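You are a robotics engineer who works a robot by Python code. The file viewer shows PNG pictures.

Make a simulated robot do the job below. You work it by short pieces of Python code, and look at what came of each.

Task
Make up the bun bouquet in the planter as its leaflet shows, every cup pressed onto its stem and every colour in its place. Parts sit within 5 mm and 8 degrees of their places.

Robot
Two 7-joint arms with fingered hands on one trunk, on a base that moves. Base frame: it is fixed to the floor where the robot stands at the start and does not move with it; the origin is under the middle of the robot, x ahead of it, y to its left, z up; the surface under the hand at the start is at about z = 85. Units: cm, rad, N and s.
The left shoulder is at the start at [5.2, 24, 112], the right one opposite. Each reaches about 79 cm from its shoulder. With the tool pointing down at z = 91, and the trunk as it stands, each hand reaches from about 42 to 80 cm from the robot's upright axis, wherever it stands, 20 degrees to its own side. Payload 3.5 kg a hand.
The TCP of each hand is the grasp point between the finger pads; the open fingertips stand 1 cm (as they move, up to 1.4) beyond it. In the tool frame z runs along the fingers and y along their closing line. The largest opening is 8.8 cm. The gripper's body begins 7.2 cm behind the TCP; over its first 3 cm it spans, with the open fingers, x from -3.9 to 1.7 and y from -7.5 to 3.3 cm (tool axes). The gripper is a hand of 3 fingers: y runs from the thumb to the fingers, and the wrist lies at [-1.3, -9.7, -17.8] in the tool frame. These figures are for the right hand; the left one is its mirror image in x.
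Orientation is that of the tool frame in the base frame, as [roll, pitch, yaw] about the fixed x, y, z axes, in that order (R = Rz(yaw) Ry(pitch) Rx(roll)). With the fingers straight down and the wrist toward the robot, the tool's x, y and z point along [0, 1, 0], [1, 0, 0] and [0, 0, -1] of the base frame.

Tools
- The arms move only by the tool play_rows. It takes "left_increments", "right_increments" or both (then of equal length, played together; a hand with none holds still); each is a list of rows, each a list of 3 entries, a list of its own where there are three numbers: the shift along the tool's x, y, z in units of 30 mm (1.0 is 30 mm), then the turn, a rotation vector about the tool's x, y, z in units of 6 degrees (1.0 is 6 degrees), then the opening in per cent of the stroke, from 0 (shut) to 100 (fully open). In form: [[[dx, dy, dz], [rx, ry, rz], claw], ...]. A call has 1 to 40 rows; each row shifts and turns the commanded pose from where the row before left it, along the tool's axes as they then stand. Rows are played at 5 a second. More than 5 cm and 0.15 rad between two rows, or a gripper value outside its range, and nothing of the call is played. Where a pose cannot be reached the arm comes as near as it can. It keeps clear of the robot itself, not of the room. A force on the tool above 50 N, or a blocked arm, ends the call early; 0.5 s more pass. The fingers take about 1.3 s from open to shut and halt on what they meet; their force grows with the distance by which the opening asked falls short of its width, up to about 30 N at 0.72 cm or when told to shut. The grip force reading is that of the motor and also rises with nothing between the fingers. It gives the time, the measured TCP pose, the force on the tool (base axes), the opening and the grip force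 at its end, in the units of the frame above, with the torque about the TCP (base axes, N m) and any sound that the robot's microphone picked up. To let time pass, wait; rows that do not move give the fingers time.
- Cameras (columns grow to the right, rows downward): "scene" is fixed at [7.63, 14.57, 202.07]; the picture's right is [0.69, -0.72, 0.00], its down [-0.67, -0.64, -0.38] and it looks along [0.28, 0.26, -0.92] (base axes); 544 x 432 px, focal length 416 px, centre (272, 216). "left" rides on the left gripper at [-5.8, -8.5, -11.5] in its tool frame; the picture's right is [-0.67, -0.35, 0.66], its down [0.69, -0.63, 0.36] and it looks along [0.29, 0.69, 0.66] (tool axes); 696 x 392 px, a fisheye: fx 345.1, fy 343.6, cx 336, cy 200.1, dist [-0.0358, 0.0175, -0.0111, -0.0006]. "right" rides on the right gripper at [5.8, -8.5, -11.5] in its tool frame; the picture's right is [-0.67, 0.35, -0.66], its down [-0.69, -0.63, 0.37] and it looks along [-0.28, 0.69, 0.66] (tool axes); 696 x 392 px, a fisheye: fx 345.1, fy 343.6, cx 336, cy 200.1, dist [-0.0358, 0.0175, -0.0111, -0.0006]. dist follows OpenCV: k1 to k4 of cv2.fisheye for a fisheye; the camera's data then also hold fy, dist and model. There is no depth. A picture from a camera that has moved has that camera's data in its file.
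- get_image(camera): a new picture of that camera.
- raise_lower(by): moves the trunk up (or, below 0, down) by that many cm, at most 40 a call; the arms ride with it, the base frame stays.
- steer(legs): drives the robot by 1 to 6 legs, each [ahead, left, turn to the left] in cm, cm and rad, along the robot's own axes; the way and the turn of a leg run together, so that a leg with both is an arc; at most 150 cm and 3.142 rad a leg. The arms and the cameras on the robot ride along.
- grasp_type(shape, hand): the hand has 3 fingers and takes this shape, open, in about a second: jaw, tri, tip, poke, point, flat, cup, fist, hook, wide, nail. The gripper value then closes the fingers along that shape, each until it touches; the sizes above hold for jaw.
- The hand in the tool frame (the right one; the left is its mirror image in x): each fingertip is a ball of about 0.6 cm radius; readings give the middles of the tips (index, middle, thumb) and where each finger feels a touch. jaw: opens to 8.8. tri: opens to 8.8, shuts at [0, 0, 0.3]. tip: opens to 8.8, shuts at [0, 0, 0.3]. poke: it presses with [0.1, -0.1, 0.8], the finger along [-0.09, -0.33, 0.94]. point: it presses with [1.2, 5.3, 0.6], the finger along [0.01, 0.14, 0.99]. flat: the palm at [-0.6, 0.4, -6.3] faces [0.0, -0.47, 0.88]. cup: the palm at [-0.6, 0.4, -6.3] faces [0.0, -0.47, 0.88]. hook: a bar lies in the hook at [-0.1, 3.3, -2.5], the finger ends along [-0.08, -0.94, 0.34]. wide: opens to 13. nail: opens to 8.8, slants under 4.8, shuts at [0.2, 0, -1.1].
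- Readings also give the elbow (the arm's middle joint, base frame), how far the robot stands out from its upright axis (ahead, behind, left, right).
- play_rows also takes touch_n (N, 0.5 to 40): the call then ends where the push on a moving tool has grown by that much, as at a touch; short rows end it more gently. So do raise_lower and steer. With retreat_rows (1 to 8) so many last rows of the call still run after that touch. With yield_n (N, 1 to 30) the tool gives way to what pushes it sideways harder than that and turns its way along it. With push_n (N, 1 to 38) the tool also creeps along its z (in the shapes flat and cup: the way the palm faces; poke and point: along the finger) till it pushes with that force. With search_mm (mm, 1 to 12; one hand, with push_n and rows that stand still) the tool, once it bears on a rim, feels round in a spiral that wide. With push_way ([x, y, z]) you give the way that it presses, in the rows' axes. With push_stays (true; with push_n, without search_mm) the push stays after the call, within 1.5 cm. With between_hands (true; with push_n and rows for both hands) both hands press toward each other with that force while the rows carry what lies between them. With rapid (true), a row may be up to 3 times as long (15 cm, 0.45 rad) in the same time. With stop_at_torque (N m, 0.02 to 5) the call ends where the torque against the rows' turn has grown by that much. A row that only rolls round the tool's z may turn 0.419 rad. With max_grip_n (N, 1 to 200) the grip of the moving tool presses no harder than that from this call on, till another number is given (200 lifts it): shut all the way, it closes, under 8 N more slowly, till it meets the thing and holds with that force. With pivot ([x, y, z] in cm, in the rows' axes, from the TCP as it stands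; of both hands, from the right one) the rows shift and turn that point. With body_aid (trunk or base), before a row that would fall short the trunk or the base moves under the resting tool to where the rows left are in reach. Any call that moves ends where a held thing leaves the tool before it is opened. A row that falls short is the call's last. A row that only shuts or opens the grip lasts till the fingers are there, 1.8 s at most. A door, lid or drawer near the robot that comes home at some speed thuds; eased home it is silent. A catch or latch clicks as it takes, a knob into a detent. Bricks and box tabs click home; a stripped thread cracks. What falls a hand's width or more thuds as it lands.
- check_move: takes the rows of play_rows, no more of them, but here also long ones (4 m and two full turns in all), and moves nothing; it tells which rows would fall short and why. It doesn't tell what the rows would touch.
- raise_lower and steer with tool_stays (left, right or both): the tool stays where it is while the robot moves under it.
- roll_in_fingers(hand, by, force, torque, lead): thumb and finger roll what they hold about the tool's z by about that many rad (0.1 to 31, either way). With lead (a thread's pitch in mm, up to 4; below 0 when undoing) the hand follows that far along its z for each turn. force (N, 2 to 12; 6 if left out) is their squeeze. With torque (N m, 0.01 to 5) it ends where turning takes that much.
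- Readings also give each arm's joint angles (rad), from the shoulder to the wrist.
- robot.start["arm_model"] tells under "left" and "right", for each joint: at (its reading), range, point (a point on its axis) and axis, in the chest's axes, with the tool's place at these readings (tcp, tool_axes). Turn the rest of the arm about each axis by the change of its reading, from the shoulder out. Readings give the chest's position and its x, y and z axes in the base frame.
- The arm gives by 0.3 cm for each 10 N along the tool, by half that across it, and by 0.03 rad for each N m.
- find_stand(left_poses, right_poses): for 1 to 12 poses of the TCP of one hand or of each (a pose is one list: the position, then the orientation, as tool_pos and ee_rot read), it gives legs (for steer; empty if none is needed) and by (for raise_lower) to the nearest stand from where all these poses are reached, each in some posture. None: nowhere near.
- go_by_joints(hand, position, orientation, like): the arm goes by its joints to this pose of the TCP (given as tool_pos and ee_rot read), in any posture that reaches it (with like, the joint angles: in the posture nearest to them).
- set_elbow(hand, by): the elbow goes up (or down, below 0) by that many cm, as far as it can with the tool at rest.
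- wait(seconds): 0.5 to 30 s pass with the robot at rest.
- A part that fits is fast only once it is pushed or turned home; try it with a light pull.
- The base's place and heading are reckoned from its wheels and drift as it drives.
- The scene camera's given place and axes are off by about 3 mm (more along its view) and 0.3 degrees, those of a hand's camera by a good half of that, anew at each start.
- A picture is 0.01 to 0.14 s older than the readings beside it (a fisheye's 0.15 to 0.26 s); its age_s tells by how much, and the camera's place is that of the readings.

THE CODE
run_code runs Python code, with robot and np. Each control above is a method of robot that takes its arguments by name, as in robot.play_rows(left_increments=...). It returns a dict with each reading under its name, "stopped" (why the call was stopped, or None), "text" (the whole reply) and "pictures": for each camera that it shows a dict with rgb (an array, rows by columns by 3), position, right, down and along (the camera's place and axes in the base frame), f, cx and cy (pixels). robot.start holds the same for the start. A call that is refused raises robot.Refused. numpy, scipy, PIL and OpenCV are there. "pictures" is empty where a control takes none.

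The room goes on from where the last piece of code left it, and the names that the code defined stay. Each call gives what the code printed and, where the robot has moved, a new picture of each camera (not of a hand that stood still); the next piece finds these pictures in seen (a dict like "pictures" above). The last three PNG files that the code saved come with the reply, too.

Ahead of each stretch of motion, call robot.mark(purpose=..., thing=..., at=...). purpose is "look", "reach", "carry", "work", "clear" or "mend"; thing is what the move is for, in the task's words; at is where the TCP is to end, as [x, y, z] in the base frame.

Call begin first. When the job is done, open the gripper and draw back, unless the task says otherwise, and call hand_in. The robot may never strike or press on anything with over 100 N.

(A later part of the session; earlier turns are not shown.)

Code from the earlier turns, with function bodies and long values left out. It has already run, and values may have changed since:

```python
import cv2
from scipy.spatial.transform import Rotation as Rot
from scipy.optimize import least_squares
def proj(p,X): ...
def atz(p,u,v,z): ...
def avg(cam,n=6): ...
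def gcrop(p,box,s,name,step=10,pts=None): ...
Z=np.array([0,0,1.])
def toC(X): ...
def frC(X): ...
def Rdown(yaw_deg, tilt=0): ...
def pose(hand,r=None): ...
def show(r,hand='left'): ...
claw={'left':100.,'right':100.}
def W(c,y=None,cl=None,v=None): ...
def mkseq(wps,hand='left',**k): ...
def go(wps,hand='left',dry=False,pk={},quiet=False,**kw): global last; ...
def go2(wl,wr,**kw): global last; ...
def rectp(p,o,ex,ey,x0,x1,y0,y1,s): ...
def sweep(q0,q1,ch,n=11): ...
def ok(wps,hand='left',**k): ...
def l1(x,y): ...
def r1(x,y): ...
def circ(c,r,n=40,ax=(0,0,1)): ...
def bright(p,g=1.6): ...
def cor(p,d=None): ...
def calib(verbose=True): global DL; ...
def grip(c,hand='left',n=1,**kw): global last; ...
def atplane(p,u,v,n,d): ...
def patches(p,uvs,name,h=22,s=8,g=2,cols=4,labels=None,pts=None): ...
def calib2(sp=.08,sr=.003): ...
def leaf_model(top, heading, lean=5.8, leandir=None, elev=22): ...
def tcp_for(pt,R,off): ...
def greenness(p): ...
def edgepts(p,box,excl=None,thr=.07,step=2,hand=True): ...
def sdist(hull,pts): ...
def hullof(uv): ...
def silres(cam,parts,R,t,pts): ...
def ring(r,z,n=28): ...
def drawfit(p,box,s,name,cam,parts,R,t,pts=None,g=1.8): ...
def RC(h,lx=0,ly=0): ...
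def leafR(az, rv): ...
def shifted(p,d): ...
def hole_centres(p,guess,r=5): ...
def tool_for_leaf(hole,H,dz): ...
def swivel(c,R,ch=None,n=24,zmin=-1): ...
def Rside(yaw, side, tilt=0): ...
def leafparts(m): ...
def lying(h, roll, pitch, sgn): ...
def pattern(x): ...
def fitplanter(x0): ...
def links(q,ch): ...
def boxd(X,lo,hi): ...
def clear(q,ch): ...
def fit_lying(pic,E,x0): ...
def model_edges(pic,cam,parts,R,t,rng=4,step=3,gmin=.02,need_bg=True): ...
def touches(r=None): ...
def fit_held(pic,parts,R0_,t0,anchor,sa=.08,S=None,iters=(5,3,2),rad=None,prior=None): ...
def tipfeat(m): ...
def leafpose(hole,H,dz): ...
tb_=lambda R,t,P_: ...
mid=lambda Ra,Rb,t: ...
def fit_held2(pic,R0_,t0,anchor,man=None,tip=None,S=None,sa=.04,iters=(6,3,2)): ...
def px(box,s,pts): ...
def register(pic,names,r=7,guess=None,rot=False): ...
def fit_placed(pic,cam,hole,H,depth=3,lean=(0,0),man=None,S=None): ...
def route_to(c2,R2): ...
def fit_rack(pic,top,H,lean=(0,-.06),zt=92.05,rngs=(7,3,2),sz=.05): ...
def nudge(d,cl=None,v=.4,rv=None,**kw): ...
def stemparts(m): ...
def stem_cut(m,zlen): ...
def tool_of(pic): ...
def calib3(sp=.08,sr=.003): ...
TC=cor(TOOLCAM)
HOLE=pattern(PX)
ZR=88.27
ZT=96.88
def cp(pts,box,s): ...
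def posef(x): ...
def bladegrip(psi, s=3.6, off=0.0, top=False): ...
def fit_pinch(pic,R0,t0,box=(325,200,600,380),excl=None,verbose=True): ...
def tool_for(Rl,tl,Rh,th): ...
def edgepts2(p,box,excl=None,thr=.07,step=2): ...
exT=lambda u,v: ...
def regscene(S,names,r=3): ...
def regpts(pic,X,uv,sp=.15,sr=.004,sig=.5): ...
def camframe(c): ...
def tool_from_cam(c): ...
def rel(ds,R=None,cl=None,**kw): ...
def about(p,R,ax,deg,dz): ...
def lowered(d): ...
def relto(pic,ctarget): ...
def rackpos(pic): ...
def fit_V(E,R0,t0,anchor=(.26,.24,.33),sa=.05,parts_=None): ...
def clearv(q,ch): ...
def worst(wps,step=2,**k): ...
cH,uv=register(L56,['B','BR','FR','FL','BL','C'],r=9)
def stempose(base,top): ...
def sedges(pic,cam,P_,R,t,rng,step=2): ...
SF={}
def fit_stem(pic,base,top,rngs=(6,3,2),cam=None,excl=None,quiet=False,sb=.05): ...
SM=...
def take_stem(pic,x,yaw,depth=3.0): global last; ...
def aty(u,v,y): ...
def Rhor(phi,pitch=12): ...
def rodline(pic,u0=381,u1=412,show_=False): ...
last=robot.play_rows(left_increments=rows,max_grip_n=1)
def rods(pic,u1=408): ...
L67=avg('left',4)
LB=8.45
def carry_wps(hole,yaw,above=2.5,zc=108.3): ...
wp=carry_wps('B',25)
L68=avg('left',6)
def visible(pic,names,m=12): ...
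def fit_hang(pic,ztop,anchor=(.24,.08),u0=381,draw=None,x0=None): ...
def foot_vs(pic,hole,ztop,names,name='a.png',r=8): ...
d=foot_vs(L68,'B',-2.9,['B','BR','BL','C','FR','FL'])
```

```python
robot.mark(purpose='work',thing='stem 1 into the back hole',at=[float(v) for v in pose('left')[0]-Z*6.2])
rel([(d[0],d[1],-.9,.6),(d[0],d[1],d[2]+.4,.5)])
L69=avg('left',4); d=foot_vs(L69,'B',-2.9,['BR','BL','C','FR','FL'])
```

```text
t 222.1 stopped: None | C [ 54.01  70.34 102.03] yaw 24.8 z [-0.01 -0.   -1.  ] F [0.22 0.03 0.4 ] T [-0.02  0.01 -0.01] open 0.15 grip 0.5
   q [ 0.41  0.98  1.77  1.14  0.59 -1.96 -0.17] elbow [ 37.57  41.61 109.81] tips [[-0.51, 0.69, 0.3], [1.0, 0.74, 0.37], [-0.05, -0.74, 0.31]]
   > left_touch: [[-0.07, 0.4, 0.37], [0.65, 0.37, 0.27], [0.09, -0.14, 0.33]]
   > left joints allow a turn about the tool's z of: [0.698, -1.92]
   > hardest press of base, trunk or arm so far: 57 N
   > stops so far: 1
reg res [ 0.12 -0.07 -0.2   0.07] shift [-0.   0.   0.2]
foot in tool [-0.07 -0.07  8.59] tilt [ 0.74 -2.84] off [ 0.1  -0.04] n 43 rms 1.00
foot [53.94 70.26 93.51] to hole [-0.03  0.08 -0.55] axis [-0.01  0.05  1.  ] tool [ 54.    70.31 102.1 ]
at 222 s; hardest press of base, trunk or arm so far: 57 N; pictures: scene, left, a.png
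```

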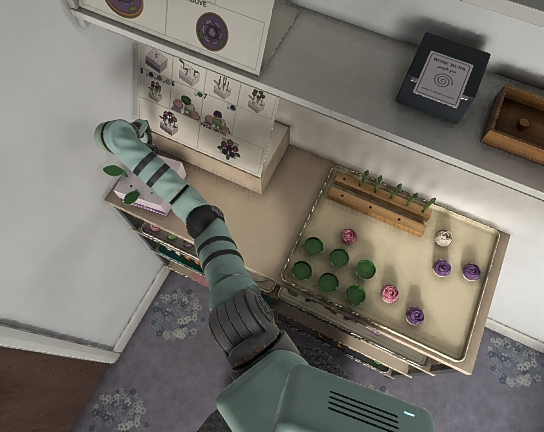

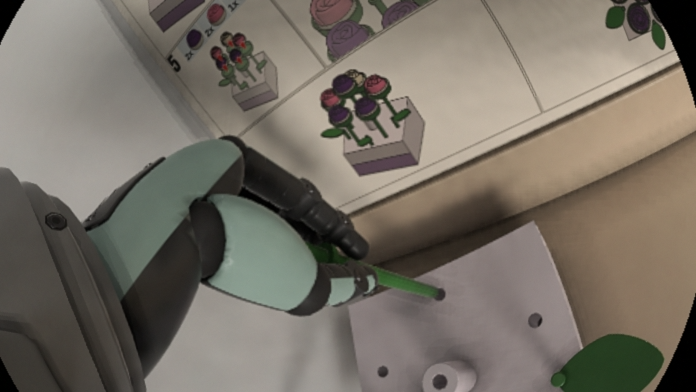

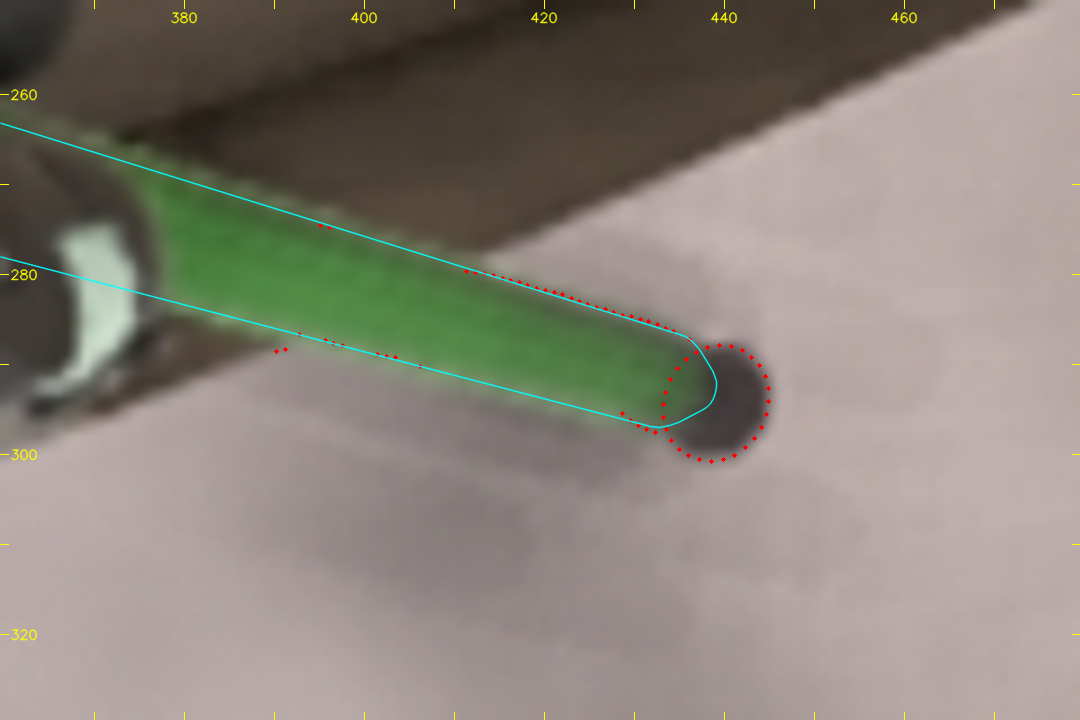

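```python
rel([(-.02,.05,-1.3,.4),(.03,-.25,-4.15,.8)])
L70=avg('left',4); gcrop(bright(L70,1.8),(290,220,470,320),6.5,'a.png')
```

```text
t 224.1 stopped: None | C [54.06 70.05 97.93] yaw 24.8 z [-0.  0. -1.] F [ 0.42 -0.34 -0.3 ] T [-0.02  0.03  0.03] open 0.15 grip 0.5
   q [ 0.36  0.91  1.77  1.13  0.59 -1.84 -0.23] elbow [ 36.38  40.89 107.52] tips [[-0.51, 0.69, 0.3], [1.0, 0.74, 0.37], [-0.05, -0.74, 0.31]]
   > left_touch: [[-0.08, 0.46, 0.29], [0.56, 0.37, 0.34], [0.13, -0.16, 0.31]]
   > left joints allow a turn about the tool's z of: [0.698, -1.92]
   > hardest press of base, trunk or arm so far: 57 N
   > stops so far: 1
at 224 s; hardest press of base, trunk or arm so far: 57 N; pictures: scene, left, a.png
```

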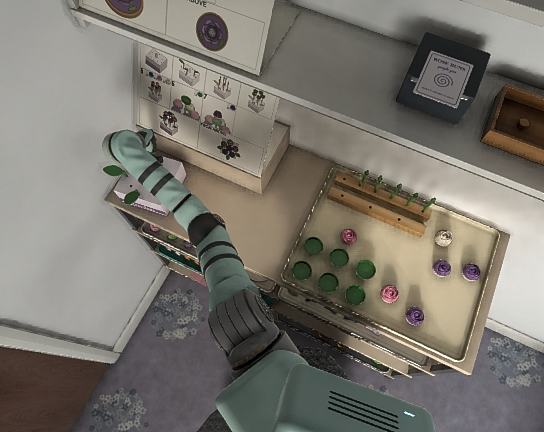

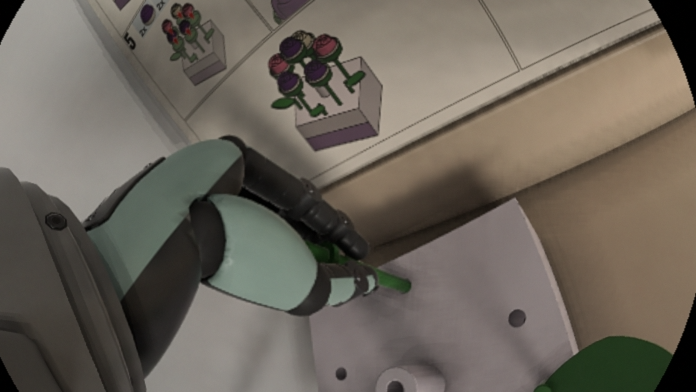

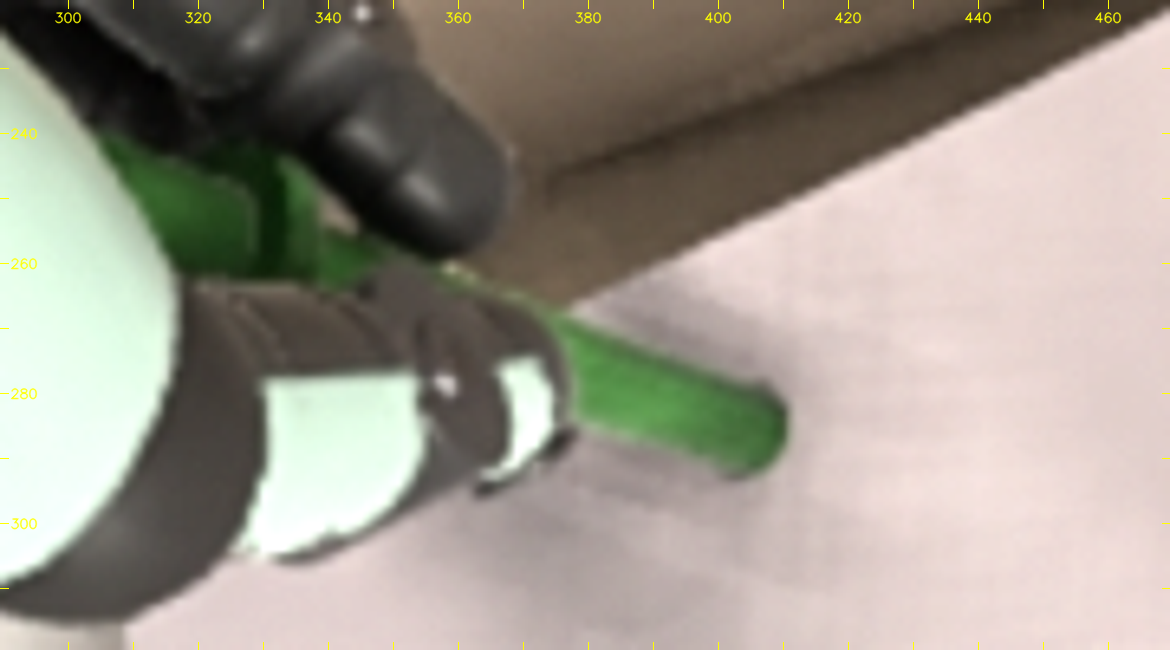

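```python
rel([(0,0,-1.3,.5)])
L71=avg('left',4); gcrop(bright(L71,1.8),(290,220,470,320),6.5,'a.png')
```

```text
t 225.1 stopped: None | C [54.07 70.12 96.57] yaw 24.8 z [-0.  0. -1.] F [0.31 0.32 1.1 ] T [-0.01  0.    0.01] open 0.15 grip 0.4
   q [ 0.34  0.89  1.77  1.12  0.59 -1.81 -0.24] elbow [ 36.27  40.69 106.87] tips [[-0.51, 0.69, 0.3], [1.0, 0.74, 0.37], [-0.05, -0.74, 0.31]]
   > left_touch: [[-0.04, 0.44, 0.34], [0.67, 0.44, 0.42], [0.16, -0.31, 0.31]]
   > left joints allow a turn about the tool's z of: [0.698, -1.92]
   > hardest press of base, trunk or arm so far: 57 N
   > stops so far: 1
at 225 s; hardest press of base, trunk or arm so far: 57 N; pictures: scene, left, a.png
```

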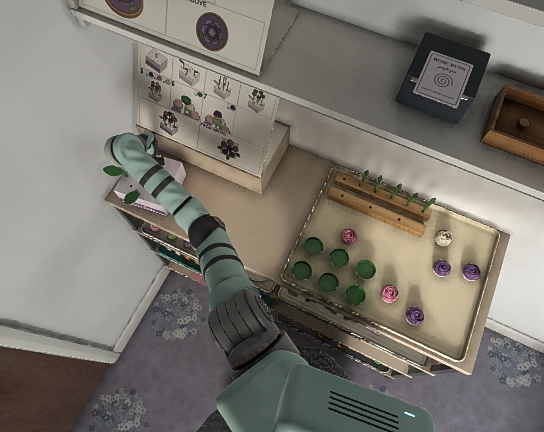

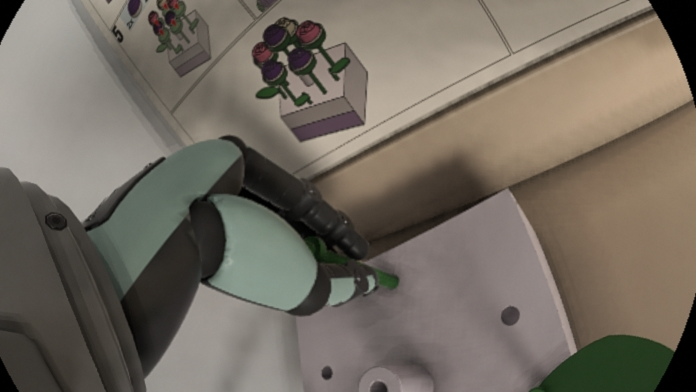

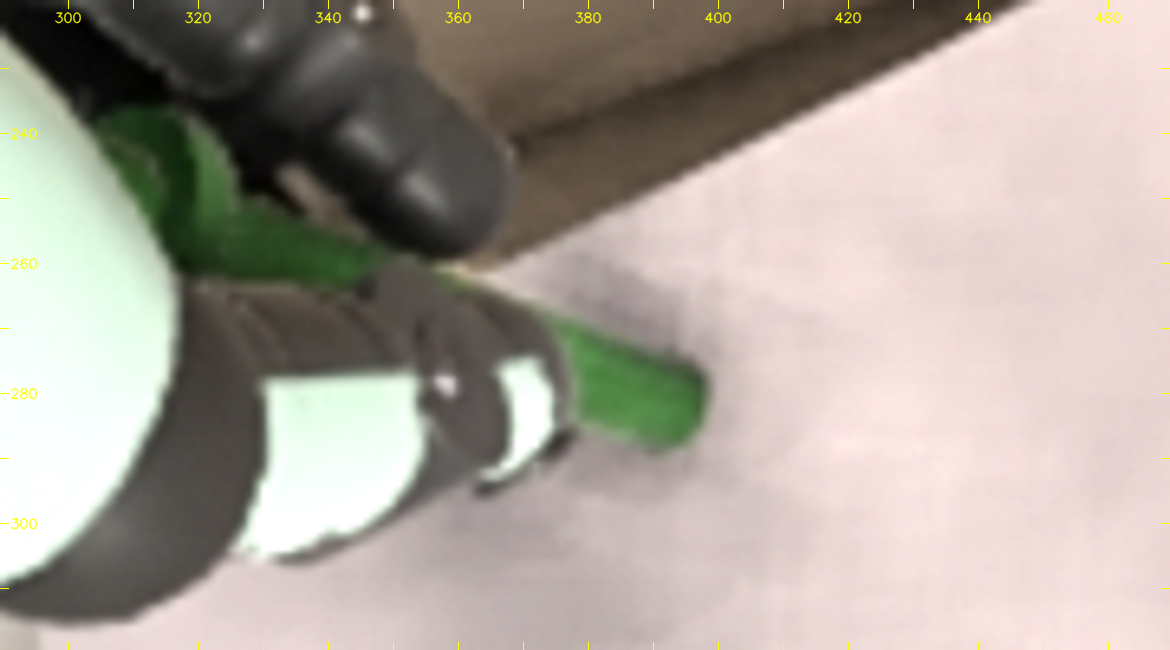

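```python
ZP=100.45
def leave_and_fetch(i,yaw,ztop=ZP):
    p,R=pose('left'); c=toC(p); Rs=Rdown(yaw); x=SF[i]; c1=np.r_[x[2:]+[-.45,.35],99.0]
    robot.mark(purpose='clear',thing='the placed stem',at=[float(v) for v in frC([c[0],c[1],ztop+2])])
    global last
    last=robot.play_rows(left_increments=[[[0,0,0],[0,0,0],28]],max_grip_n=200); claw['left']=28
    robot.mark(purpose='reach',thing='stem %d in the rack'%(i+1),at=[float(v) for v in frC(np.r_[x[2:],94])])
    wp=[(np.r_[c[:2],ztop+2.5],R,28,2.),([min(c[0]+1,54),55,max(105,ztop+3)],mid(R,Rs,.15),28,4),([61,31,103],mid(R,Rs,.55),28,4),(c1+[-3,2,1.5],Rs,28,3.6),(c1,Rs,28,2)]
    worst(wp,blend=1.2); go(wp,pk=dict(blend=1.2))
leave_and_fetch(1,5)
L72=avg('left',6); gcrop(bright(L72,1.6),(330,220,490,330),7,'a.png')
```

```text
worst-case clearance 1.5 fore-shelf at [75.44 12.1  99.  ]
t 232.3 stopped: None | C [75.64 12.18 99.22] yaw 5.3 z [ 0. -0. -1.] F [-0.52  1.   -0.2 ] T [-0.   -0.01 -0.01] open 2.21 grip 0.0
   q [ 0.85  0.06  0.7   1.52  0.18 -1.84  0.56] elbow [ 40.53  10.7  103.56] tips [[-0.47, 1.82, 0.25], [0.95, 1.86, 0.43], [0.04, -1.87, 0.3]]
   > left joints allow a turn about the tool's z of: [1.745, -1.571]
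   > hardest press of base, trunk or arm so far: 57 N
   > stops so far: 1
at 232 s; hardest press of base, trunk or arm so far: 57 N; pictures: scene, left, a.png
```

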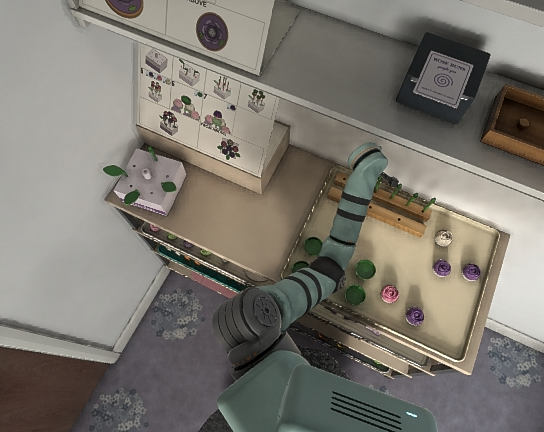

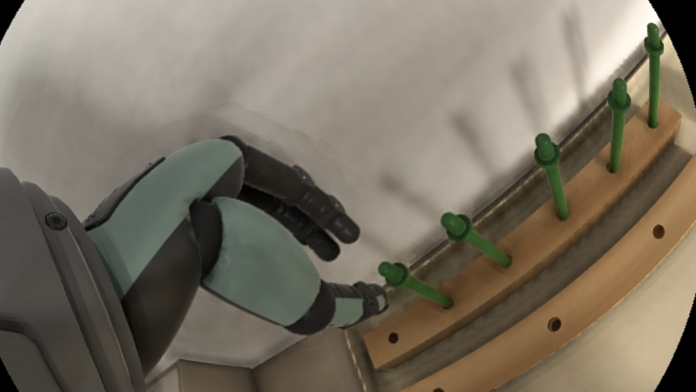

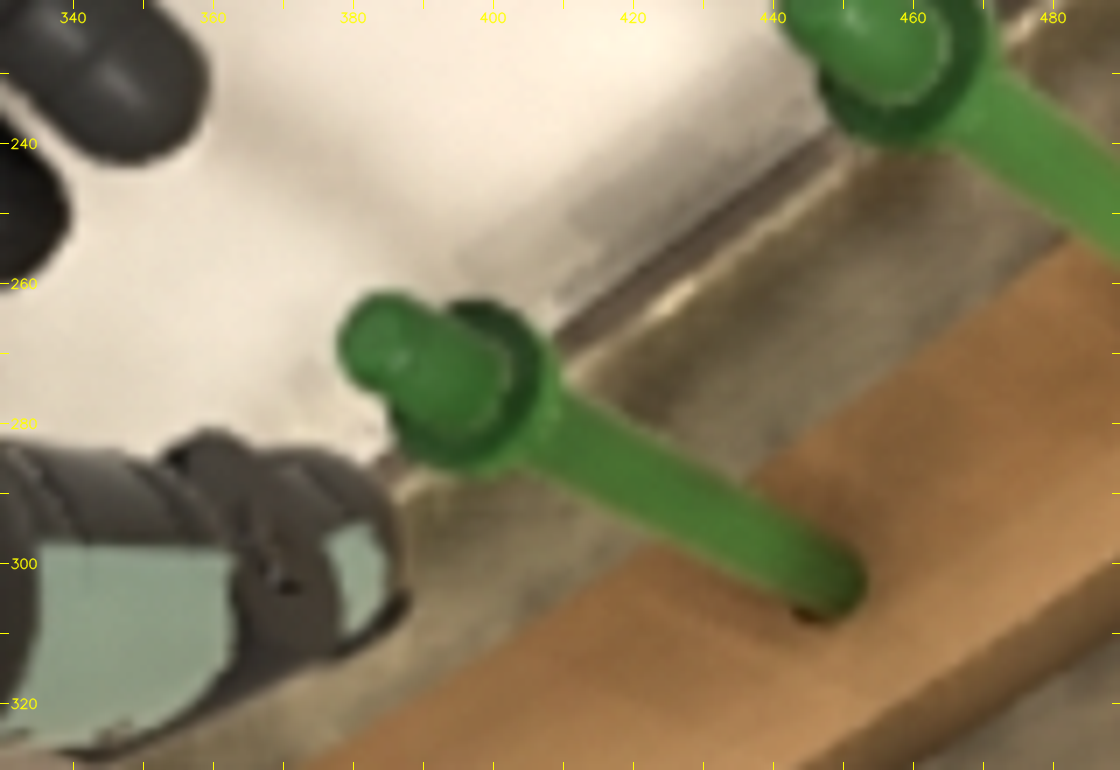

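```python
def refit(pic,items):
    c_=cor(pic)
    for i,ub,uc in items:
        SF[i],E=fit_stem(pic,toC(atz(c_,*ub,ZR)),toC(atz(c_,*uc,ZT-1.3)))
refit(L72,[(1,(447.3,302.7),(397,274)),(2,(506,261),(459,227)),(3,(562,215),(547,155)),(4,(613,168),(619,101)),(5,(653,124),(653,45))])
VOFF=np.array([.08,.08,.33])
def lower_on(pic,i,depth=3.2):
    x=SF[i]; Rl,tl=stempose(x[:2],x[2:]); pt=toC(tl-Rl[:,2]*depth); Rk=pose('left')[1]; ct=relto(pic,tcp_for(pt,Rk,VOFF)); top=relto(pic,tcp_for(toC(tl),Rk,VOFF))
    go([(top+[0,0,.9],Rk,28,1.2),(ct+[0,0,.5],Rk,24,1.2),(ct,Rk,14,.5)],pk=dict(blend=.8),max_grip_n=1)
    q=avg('left',4); pt_,Rt_=tool_of(q)
    xb,E=fit_stem(q,np.r_[x[:2],0],np.r_[x[2:],0],rngs=(5,3),sb=.15,excl=lambda E:(E[:,0]<380)&(E[:,1]>262))
    Rl,tl=stempose(xb[:2],xb[2:]); k=(tl[2]-(pt_[2]-.33))/Rl[2,2]; r_=Rt_.T@(tl-Rl[:,2]*k-pt_); print('rod in tool',r_,'top in tool z %.2f'%(pt_[2]-ZT))
    drawfit(q,(290,220,450,320),7,'a.png',cor(q),stem_cut(SM,ZT-ZR),Rl,tl,E,1.8); rods(q,402); return q,r_
L73,r_=lower_on(L72,1)
```

```text
base [75.35 12.37] top [75.84 11.91] n 68 rms 0.80
base [75.28  7.44] top [75.85  7.93] n 59 rms 0.61
base [75.23  2.42] top [75.76  1.99] n 78 rms 1.03
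base [75.16 -2.57] top [74.94 -3.1 ] n 81 rms 0.99
base [75.18 -7.5 ] top [75.66 -7.96] n 99 rms 0.67
t 233.9 stopped: None | C [75.57 11.99 93.79] yaw 5.3 z [ 0. -0. -1.] F [-0.42  0.66  0.1 ] T [ 0.01 -0.01 -0.01] open 1.56 grip 1.0
   q [ 0.73  0.09  0.6   1.46  0.2  -1.7   0.6 ] elbow [ 38.83  13.67 101.06] tips [[-0.48, 1.41, 0.34], [1.03, 1.26, 0.3], [0.06, -1.4, 0.18]]
   > left joints allow a turn about the tool's z of: [1.745, -1.571]
   > hardest press of base, trunk or arm so far: 57 N
   > stops so far: 1
base [75.2  12.19] top [75.69 11.75] n 50 rms 0.92
rod in tool [-0.04 -0.09  0.33] top in tool z -3.05
s at tips -0.07, at z=8 0.70
at 234 s; hardest press of base, trunk or arm so far: 57 N; pictures: scene, left, a.png
```

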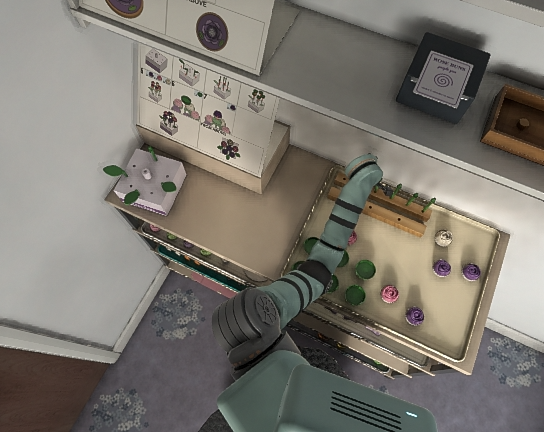

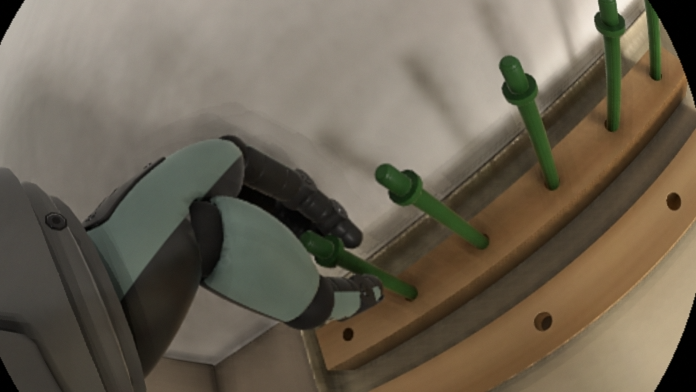

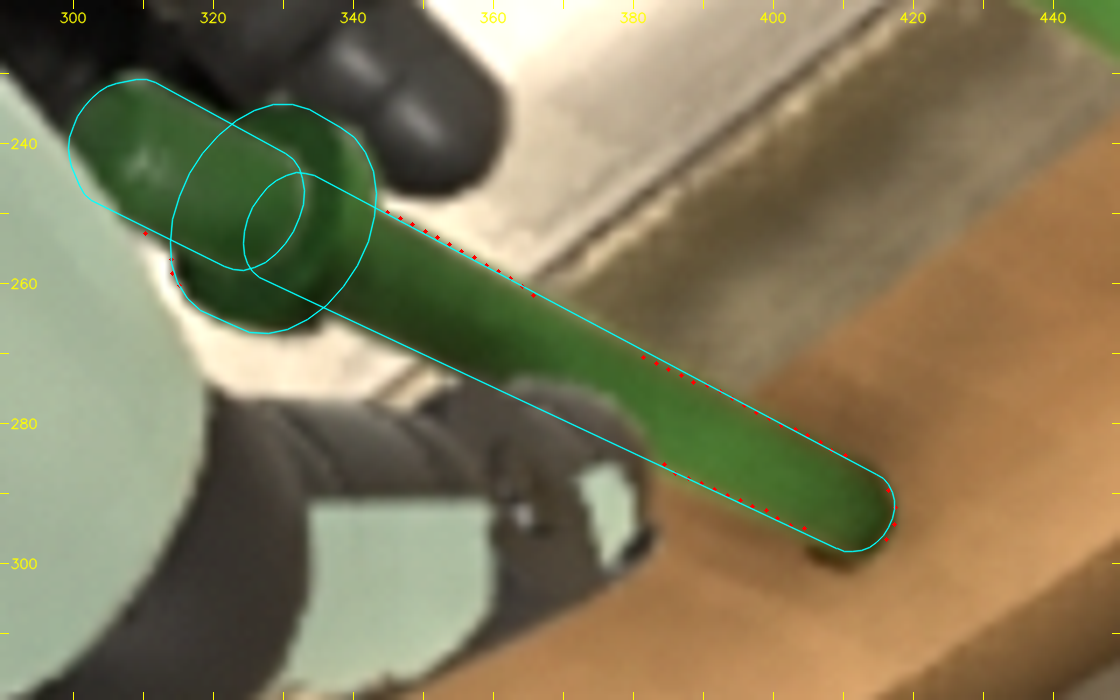

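```python
def close_and_lift(pic,r_,i,hole,target=(.1,.05)):
    global last, ZTOP
    d=np.r_[r_[:2]-target,0]
    if np.linalg.norm(d)<.07: d*=0
    rows=[[list(d/3),[0,0,0],14],[[0,0,0],[0,0,0],9],[[0,0,0],[0,0,0],4.5],[[0,0,0],[0,0,0],4.5]]
    last=robot.play_rows(left_increments=rows,max_grip_n=1); claw['left']=4.5; show(last)
    q=avg('left',3); a,b=rods(q,402); ZTOP=(tool_of(q)[0][2]+tool_of(pic)[0][2]+pose('left')[0][2])/3-ZT; print('top in tool z',ZTOP)
    if not -.12<a<.3: gcrop(bright(q,1.8),(290,220,470,320),6.5,'a.png'); print('NOT CENTRED'); return None
    robot.mark(purpose='carry',thing='stem %d to the planter'%(i+1),at=[float(v) for v in frC(HOLE[hole]+[0,0,11])])
    rel([(0,0,1.,.5),(0,0,3.8,.9)])
    q=avg('left',4); rods(q,425); gcrop(bright(q,1.8),(290,220,470,320),6.5,'a.png'); return q
L74=close_and_lift(L73,r_,1,'BL')
```

```text
t 235.9 stopped: None | C [75.51 11.97 93.89] yaw 5.3 z [ 0. -0. -1.] F [0.16 0.16 0.6 ] T [0.01 0.01 0.  ] open 0.58 grip 1.5
   q [ 0.72  0.11  0.57  1.47  0.23 -1.71  0.63] elbow [ 39.19  14.13 100.76] tips [[-0.52, 0.76, 0.33], [0.91, 1.11, 0.28], [0.0, -0.87, 0.32]]
   > left_touch: [-, -, [-0.02, -0.3, 0.32]]
   > left joints allow a turn about the tool's z of: [1.745, -1.571]
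   > hardest press of base, trunk or arm so far: 57 N
   > stops so far: 1
s at tips 0.09, at z=8 0.62
top in tool z -2.981207619923211
t 236.9 stopped: stopped in row 3 (left hand): the held thing left the tool; the commanded pose is now the measured one | C [75.51 11.86 94.38] yaw 5.3 z [ 0. -0. -1.] F [0.56 0.45 0.3 ] T [-0.02  0.02 -0.04] open 0.46 grip 0.0
   q [ 0.7   0.14  0.53  1.47  0.28 -1.74  0.68] elbow [ 39.57  14.82 100.69] tips [[-0.55, 0.79, 0.31], [0.88, 0.85, 0.31], [0.0, -0.87, 0.32]]
   > left joints allow a turn about the tool's z of: [1.745, -1.571]
   > hardest press of base, trunk or arm so far: 57 N
   > stops so far: 1
   > stopped in row 3 (left hand): the held thing left the tool; the commanded pose is now the measured one
s at tips 0.87, at z=8 0.55
at 237 s; hardest press of base, trunk or arm so far: 57 N; pictures: scene, left, a.png
```

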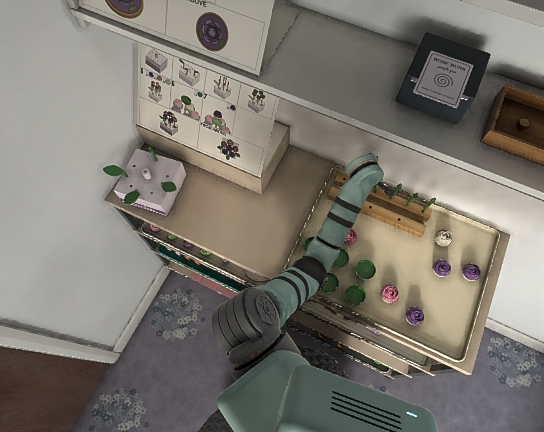

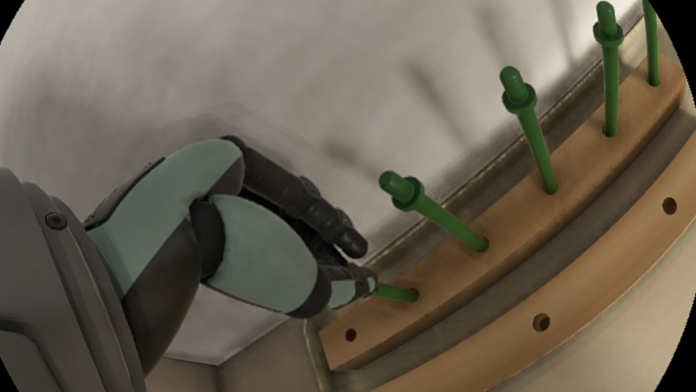

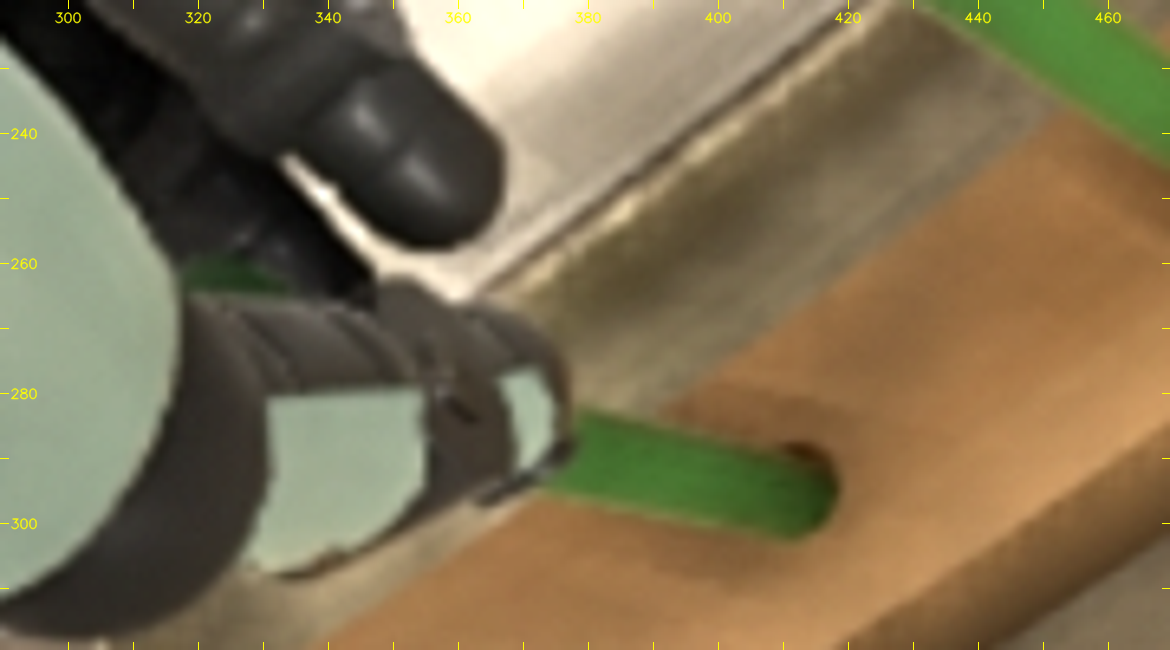

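```python
q=L74; pt_,Rt_=tool_of(q); hb=atz(cor(q),*cp([(797,490)],(290,220),6.5)[0],ZR); ht=Rt_.T@(hb-pt_); print('hole',toC(hb),ht)
n,d0,_=rodline(q,381,408); h=np.hypot(*n[:2]); nn=n[:2]/h; s0=(d0-n[2]*.8)/h
# rod at grip height: on the measured line, nearest to the hole's axis
rxy=ht[:2]+nn*(s0-ht[:2]@nn); print('rod',rxy)
d=np.r_[rxy-[.15,.07],.45]; print(d)
robot.mark(purpose='mend',thing='stem 2: centre the cage on its rod',at=[float(v) for v in pose('left')[0]+Rt_@d])
rows=[[[0,0,0],[0,0,0],16],[list(d/3/2),[0,0,0],16],[list(d/3/2),[0,0,0],16],[[0,0,0],[0,0,0],14]]
last=robot.play_rows(left_increments=rows); claw['left']=14; show(last)
def look_rod(i):
    x=SF[i]; q=avg('left',4); pt_,Rt_=tool_of(q); c_=cor(q)
    n,d0,_=rodline(q,384,404); h=np.hypot(*n[:2]); nn=n[:2]/h; ht=Rt_.T@(frC([x[0],x[1],ZR])-pt_); zt=pt_[2]-ZT; s0=(d0-n[2]*zt)/h
    t0=toC(pt_+Rt_@np.r_[ht[:2]+nn*(s0-ht[:2]@nn),zt])
    xb,E=fit_stem(q,np.r_[x[:2],0],t0,rngs=(6,4,3),sb=.15,excl=lambda E:(E[:,0]<380)&(E[:,1]>262))
    Rl,tl=stempose(xb[:2],xb[2:]); k=(tl[2]-(pt_[2]-.33))/Rl[2,2]; r_=Rt_.T@(tl-Rl[:,2]*k-pt_); print('rod in tool',r_,'hole in tool',Rt_.T@(frC([xb[0],xb[1],ZR])-pt_),'top in tool z %.2f'%zt)
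    drawfit(q,(290,220,450,320),7,'a.png',c_,stem_cut(SM,ZT-ZR),Rl,tl,E,1.8); rods(q,402); return q,r_
L75,r_=look_rod(1)
```

```text
hole [75.19 12.31 88.27] [ 0.47 -0.31  5.94]
rod [ 0.67 -0.49]
[ 0.52 -0.56  0.45]
t 238.7 stopped: None | C [74.85 12.39 94.02] yaw 5.4 z [ 0. -0. -1.] F [-0.34 -0.42 -0.2 ] T [0.02 0.02 0.01] open 1.25 grip 0.0
   q [ 0.67  0.16  0.5   1.5   0.32 -1.76  0.7 ] elbow [ 38.59  15.76 100.28] tips [[-0.51, 1.16, 0.35], [0.86, 1.23, 0.27], [0.0, -1.26, 0.35]]
   > left joints allow a turn about the tool's z of: [1.745, -1.571]
   > hardest press of base, trunk or arm so far: 57 N
   > stops so far: 1
base [75.18 12.35] top [75.05 12.64] n 53 rms 0.78
rod in tool [0.14 0.19 0.33] hole in tool [-0.03  0.25  5.7 ] top in tool z -2.91
s at tips 0.01, at z=8 -0.25
at 239 s; hardest press of base, trunk or arm so far: 57 N; pictures: scene, left, a.png
```

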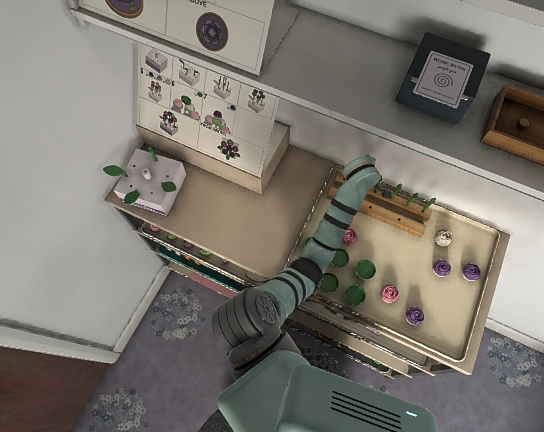

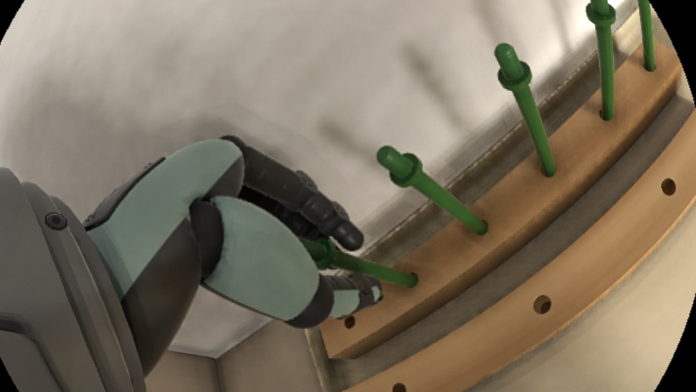

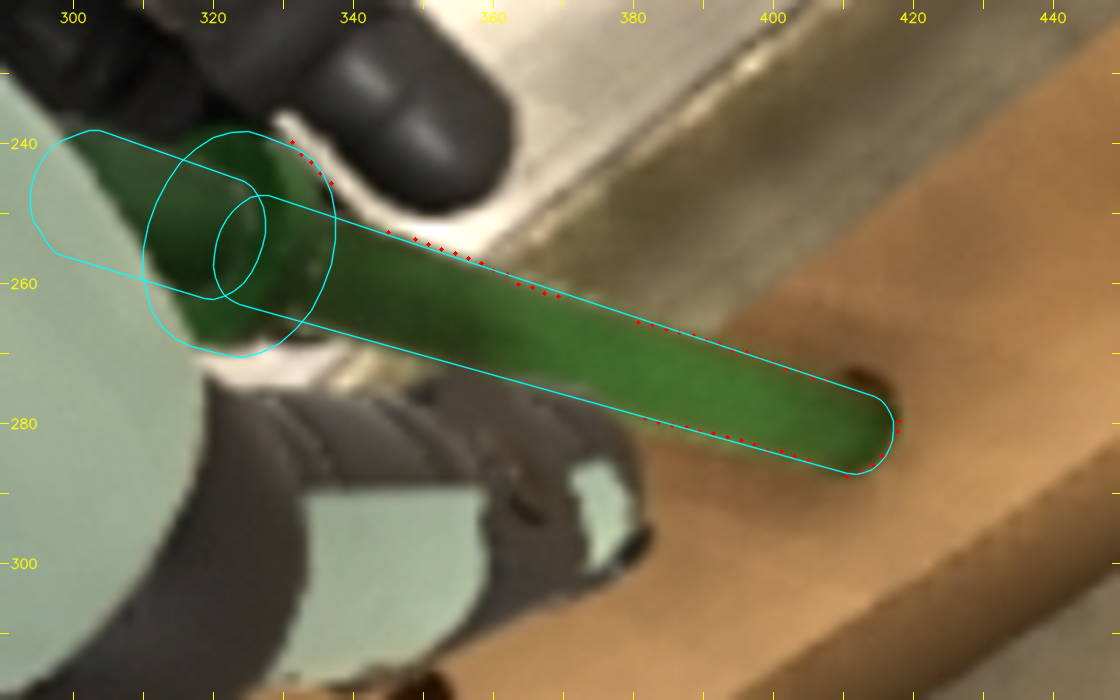

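```python
L76=close_and_lift(L75,r_,1,'BL',target=(.14,.15))
```

```text
t 240.2 stopped: None | C [74.85 12.39 94.02] yaw 5.3 z [ 0. -0. -1.] F [-0.99  0.84 -0.6 ] T [ 0.04 -0.    0.02] open 0.74 grip 0.9
   q [ 0.67  0.16  0.5   1.5   0.32 -1.76  0.7 ] elbow [ 38.59  15.76 100.28] tips [[-0.45, 0.91, 0.39], [0.94, 0.98, 0.28], [-0.09, -0.78, 0.17]]
   > left joints allow a turn about the tool's z of: [1.745, -1.571]
   > hardest press of base, trunk or arm so far: 57 N
   > stops so far: 1
s at tips 0.10, at z=8 -0.27
top in tool z -2.8958791872593252
t 241.8 stopped: None | C [74.87 12.62 97.77] yaw 5.3 z [ 0. -0. -1.] F [-1.06 -0.71 -0.1 ] T [-0.    0.03 -0.02] open 0.52 grip 0.0
   q [ 0.71  0.19  0.49  1.55  0.39 -1.9   0.76] elbow [ 40.09  15.72 101.23] tips [[-0.49, 0.89, 0.34], [0.96, 0.92, 0.23], [-0.01, -0.89, 0.23]]
   > left joints allow a turn about the tool's z of: [1.92, -1.745]
   > hardest press of base, trunk or arm so far: 57 N
   > stops so far: 1
s at tips 0.22, at z=8 0.24
at 242 s; hardest press of base, trunk or arm so far: 57 N; pictures: scene, left, a.png
```

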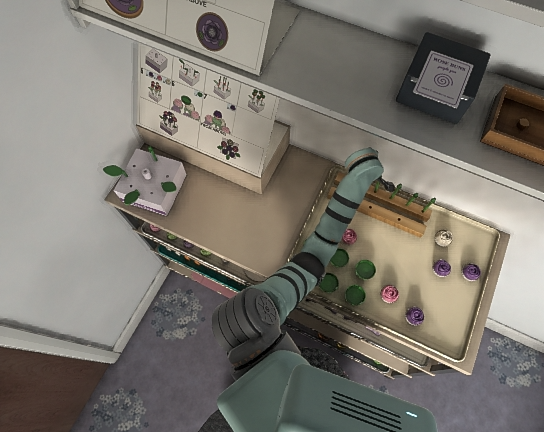

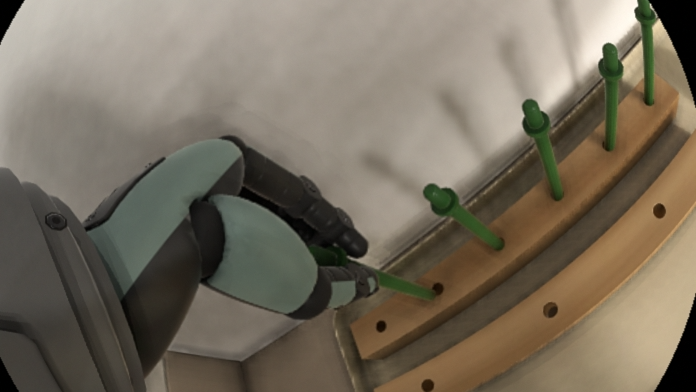

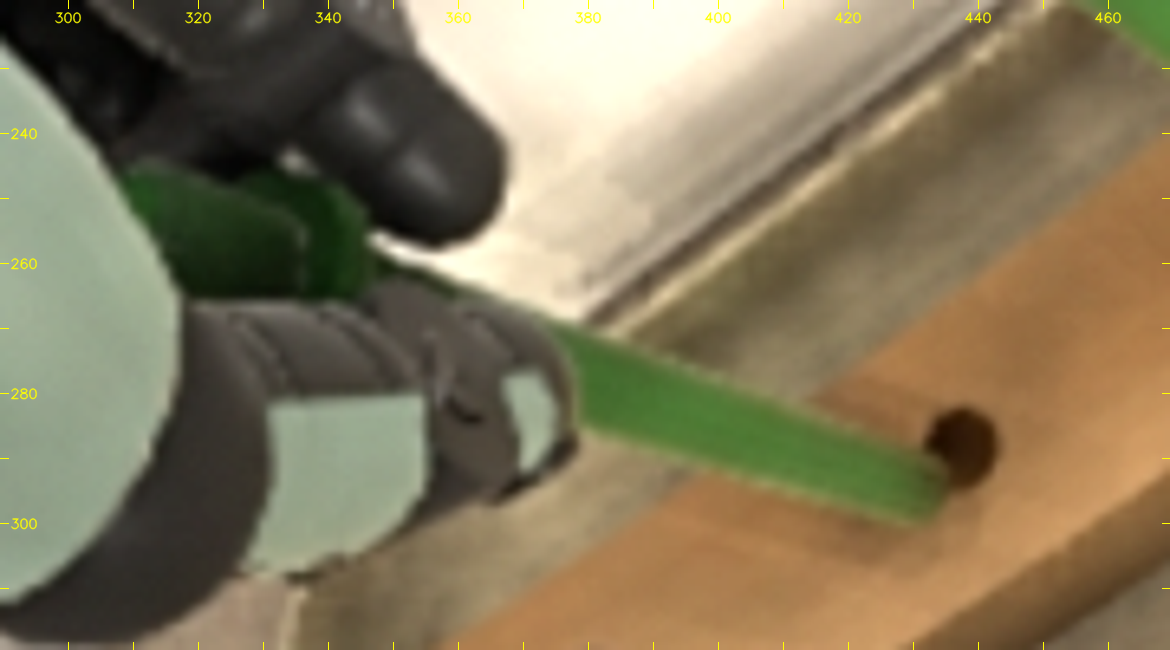

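```python
LB=9.05
def carry_wps(hole,yaw,above=2.2,zc=109.3,v=3.3,via=None):
    p,R=pose('left'); c=toC(p); Ri=Rdown(yaw); cab=tcp_for(HOLE[hole]+[0,0,above],Ri,[.2,.05,LB])
    return [(c+[-2.5,1.5,2.8],R,None,2.),([61,31,104],mid(R,Ri,.45),None,v),([min(cab[0]+1.5,53),55,zc] if via is None else via,mid(R,Ri,.85),None,v),(np.r_[cab[:2]+[0,-.8],max(zc-.5,cab[2]+1)],Ri,None,2.7),(cab,Ri,None,1.6)]
wp=carry_wps('BL',27); o=worst(wp,blend=1.8)
go(wp,pk=dict(blend=1.8))
L77=avg('left',6); rods(L77,425); gcrop(bright(L77,1.5),(290,220,470,320),6.5,'b.png')
```

```text
worst-case clearance 1.9 fore-shelf at [74.6  12.79 98.08]
t 248.7 stopped: None | C [ 49.27  74.75 104.14] yaw 27.0 z [ 0. -0. -1.] F [-0.35 -0.1   0.3 ] T [ 0.01 -0.01 -0.04] open 0.51 grip 0.1
   q [ 0.29  1.12  1.93  1.    0.57 -1.96 -0.23] elbow [ 35.42  44.78 112.41] tips [[-0.49, 0.89, 0.34], [0.93, 0.81, 0.37], [-0.01, -0.89, 0.23]]
   > left joints allow a turn about the tool's z of: [0.524, -1.92]
   > hardest press of base, trunk or arm so far: 57 N
   > stops so far: 1
s at tips 0.19, at z=8 0.21
at 249 s; hardest press of base, trunk or arm so far: 57 N; pictures: scene, left, b.png
```

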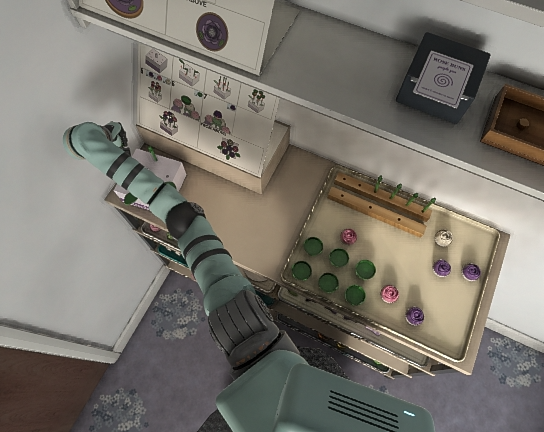

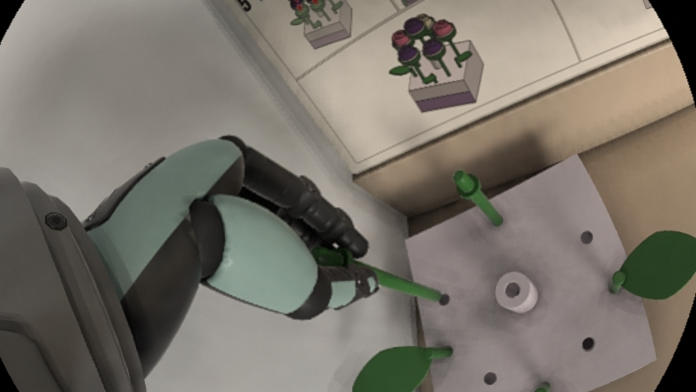

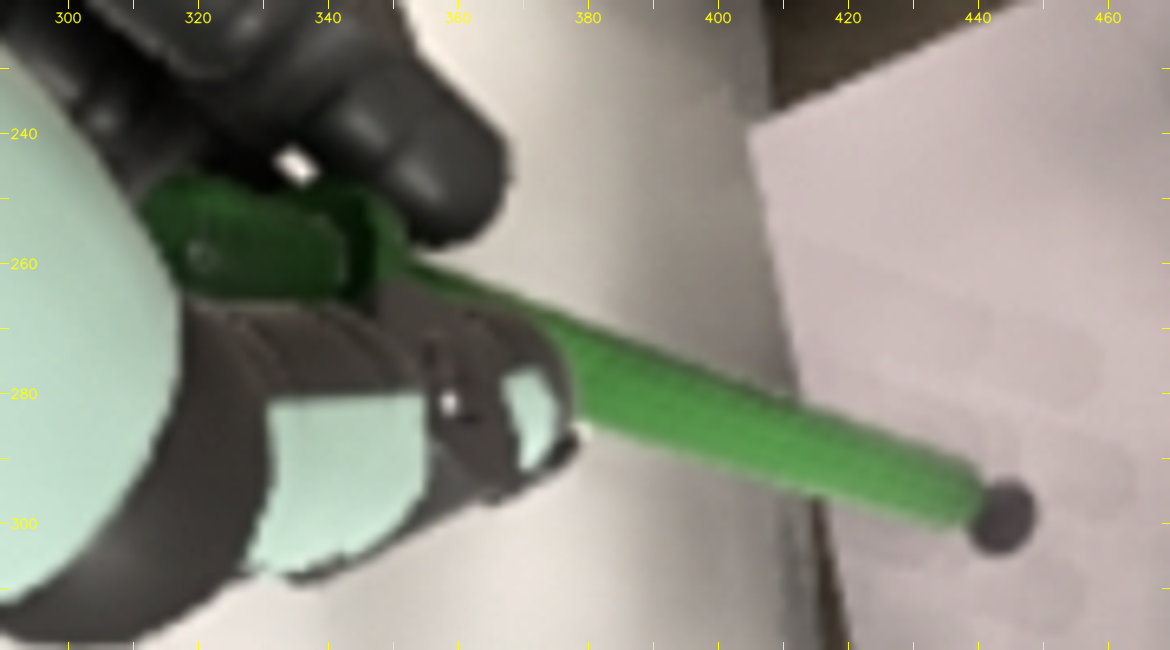

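```python
for zt in (-3.,-2.9,-2.5,-2.2,-2.,-1.8):
    print(zt,proj(TC,ring(SM[0],0)+[.24,.08,zt+SM[1]])[:,0].max().round(1),proj(TC,ring(SM[3],0)+[.24,.08,zt+SM[1]])[:,0].max().round(1))
d=foot_vs(L77,'BL',-2.0,['BR','C','FR','FL'])
```

```text
-3.0 326.3 331.7
-2.9 328.0 333.4
-2.5 334.5 339.8
-2.2 339.2 344.5
-2.0 342.3 347.6
-1.8 345.3 350.6
reg res [ 0.2  -0.22 -0.36  0.03 -0.1   0.13  0.21  0.02] shift [-0.03  0.11  0.16]
foot in tool [ 0.16 -0.04  9.5 ] tilt [ 0.47 -0.61] off [ 0.02 -0.05] n 82 rms 0.74
foot [49.23 74.82 94.67] to hole [ 0.08  0.42 -1.72] axis [0.   0.02 1.  ] tool [ 49.34  74.75 104.17]
at 249 s; hardest press of base, trunk or arm so far: 57 N; pictures: a.png
```

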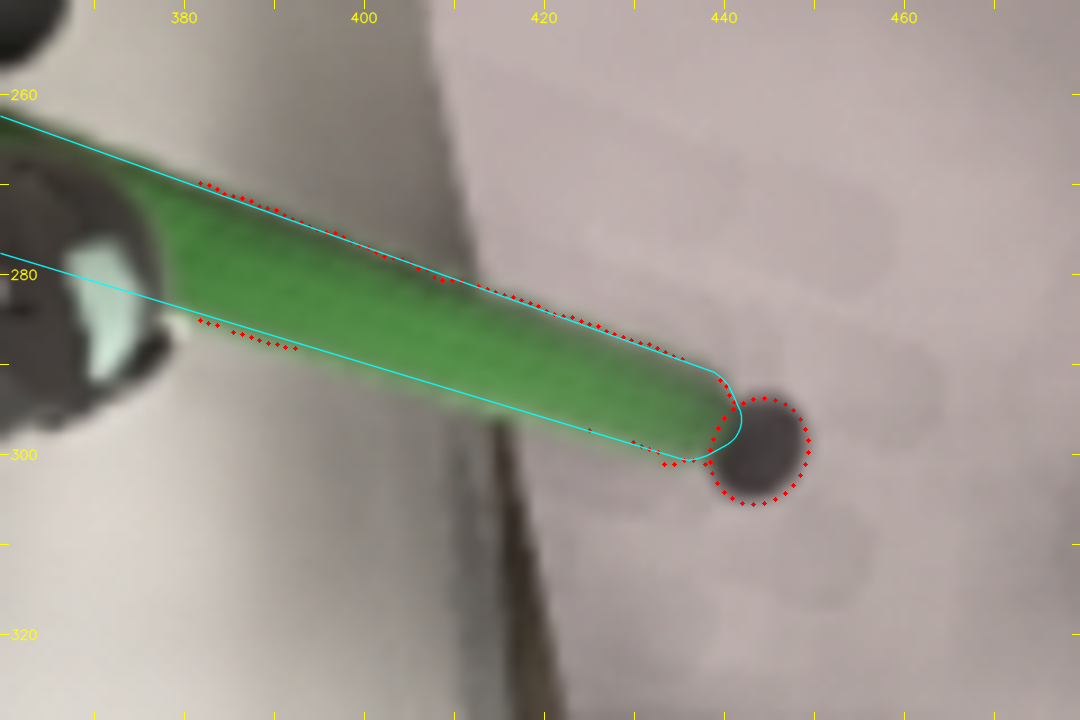

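```python
robot.mark(purpose='work',thing='stem 2 into the back-left hole',at=[float(v) for v in pose('left')[0]-Z*5.8])
rel([(d[0],d[1],-.6,.4),(d[0],d[1],d[2]+.45,.4)])
L78=avg('left',4); d=foot_vs(L78,'BL',-2.0,['BR','C','FR','FL'])
```

```text
t 250.4 stopped: None | C [ 49.4   75.28 102.78] yaw 26.8 z [-0. -0. -1.] F [ 0.11 -0.98  0.8 ] T [-0.02  0.03  0.02] open 0.51 grip 0.1
   q [ 0.27  1.12  1.93  0.97  0.57 -1.9  -0.25] elbow [ 34.81  45.18 112.13] tips [[-0.49, 0.89, 0.34], [0.93, 0.81, 0.37], [-0.01, -0.89, 0.23]]
   > left joints allow a turn about the tool's z of: [0.349, -1.92]
   > hardest press of base, trunk or arm so far: 57 N
   > stops so far: 1
reg res [ 0.1  -0.01 -0.16 -0.14 -0.01  0.11  0.15  0.04] shift [-0.02 -0.14  0.09]
foot in tool [ 0.12 -0.11  9.5 ] tilt [ 1.02 -0.92] off [ 0.03 -0.03] n 72 rms 0.54
foot [49.22 75.09 93.44] to hole [ 0.1   0.15 -0.48] axis [0.01 0.03 1.  ] tool [ 49.38  75.11 102.93]
at 250 s; hardest press of base, trunk or arm so far: 57 N; pictures: scene, left, a.png
```

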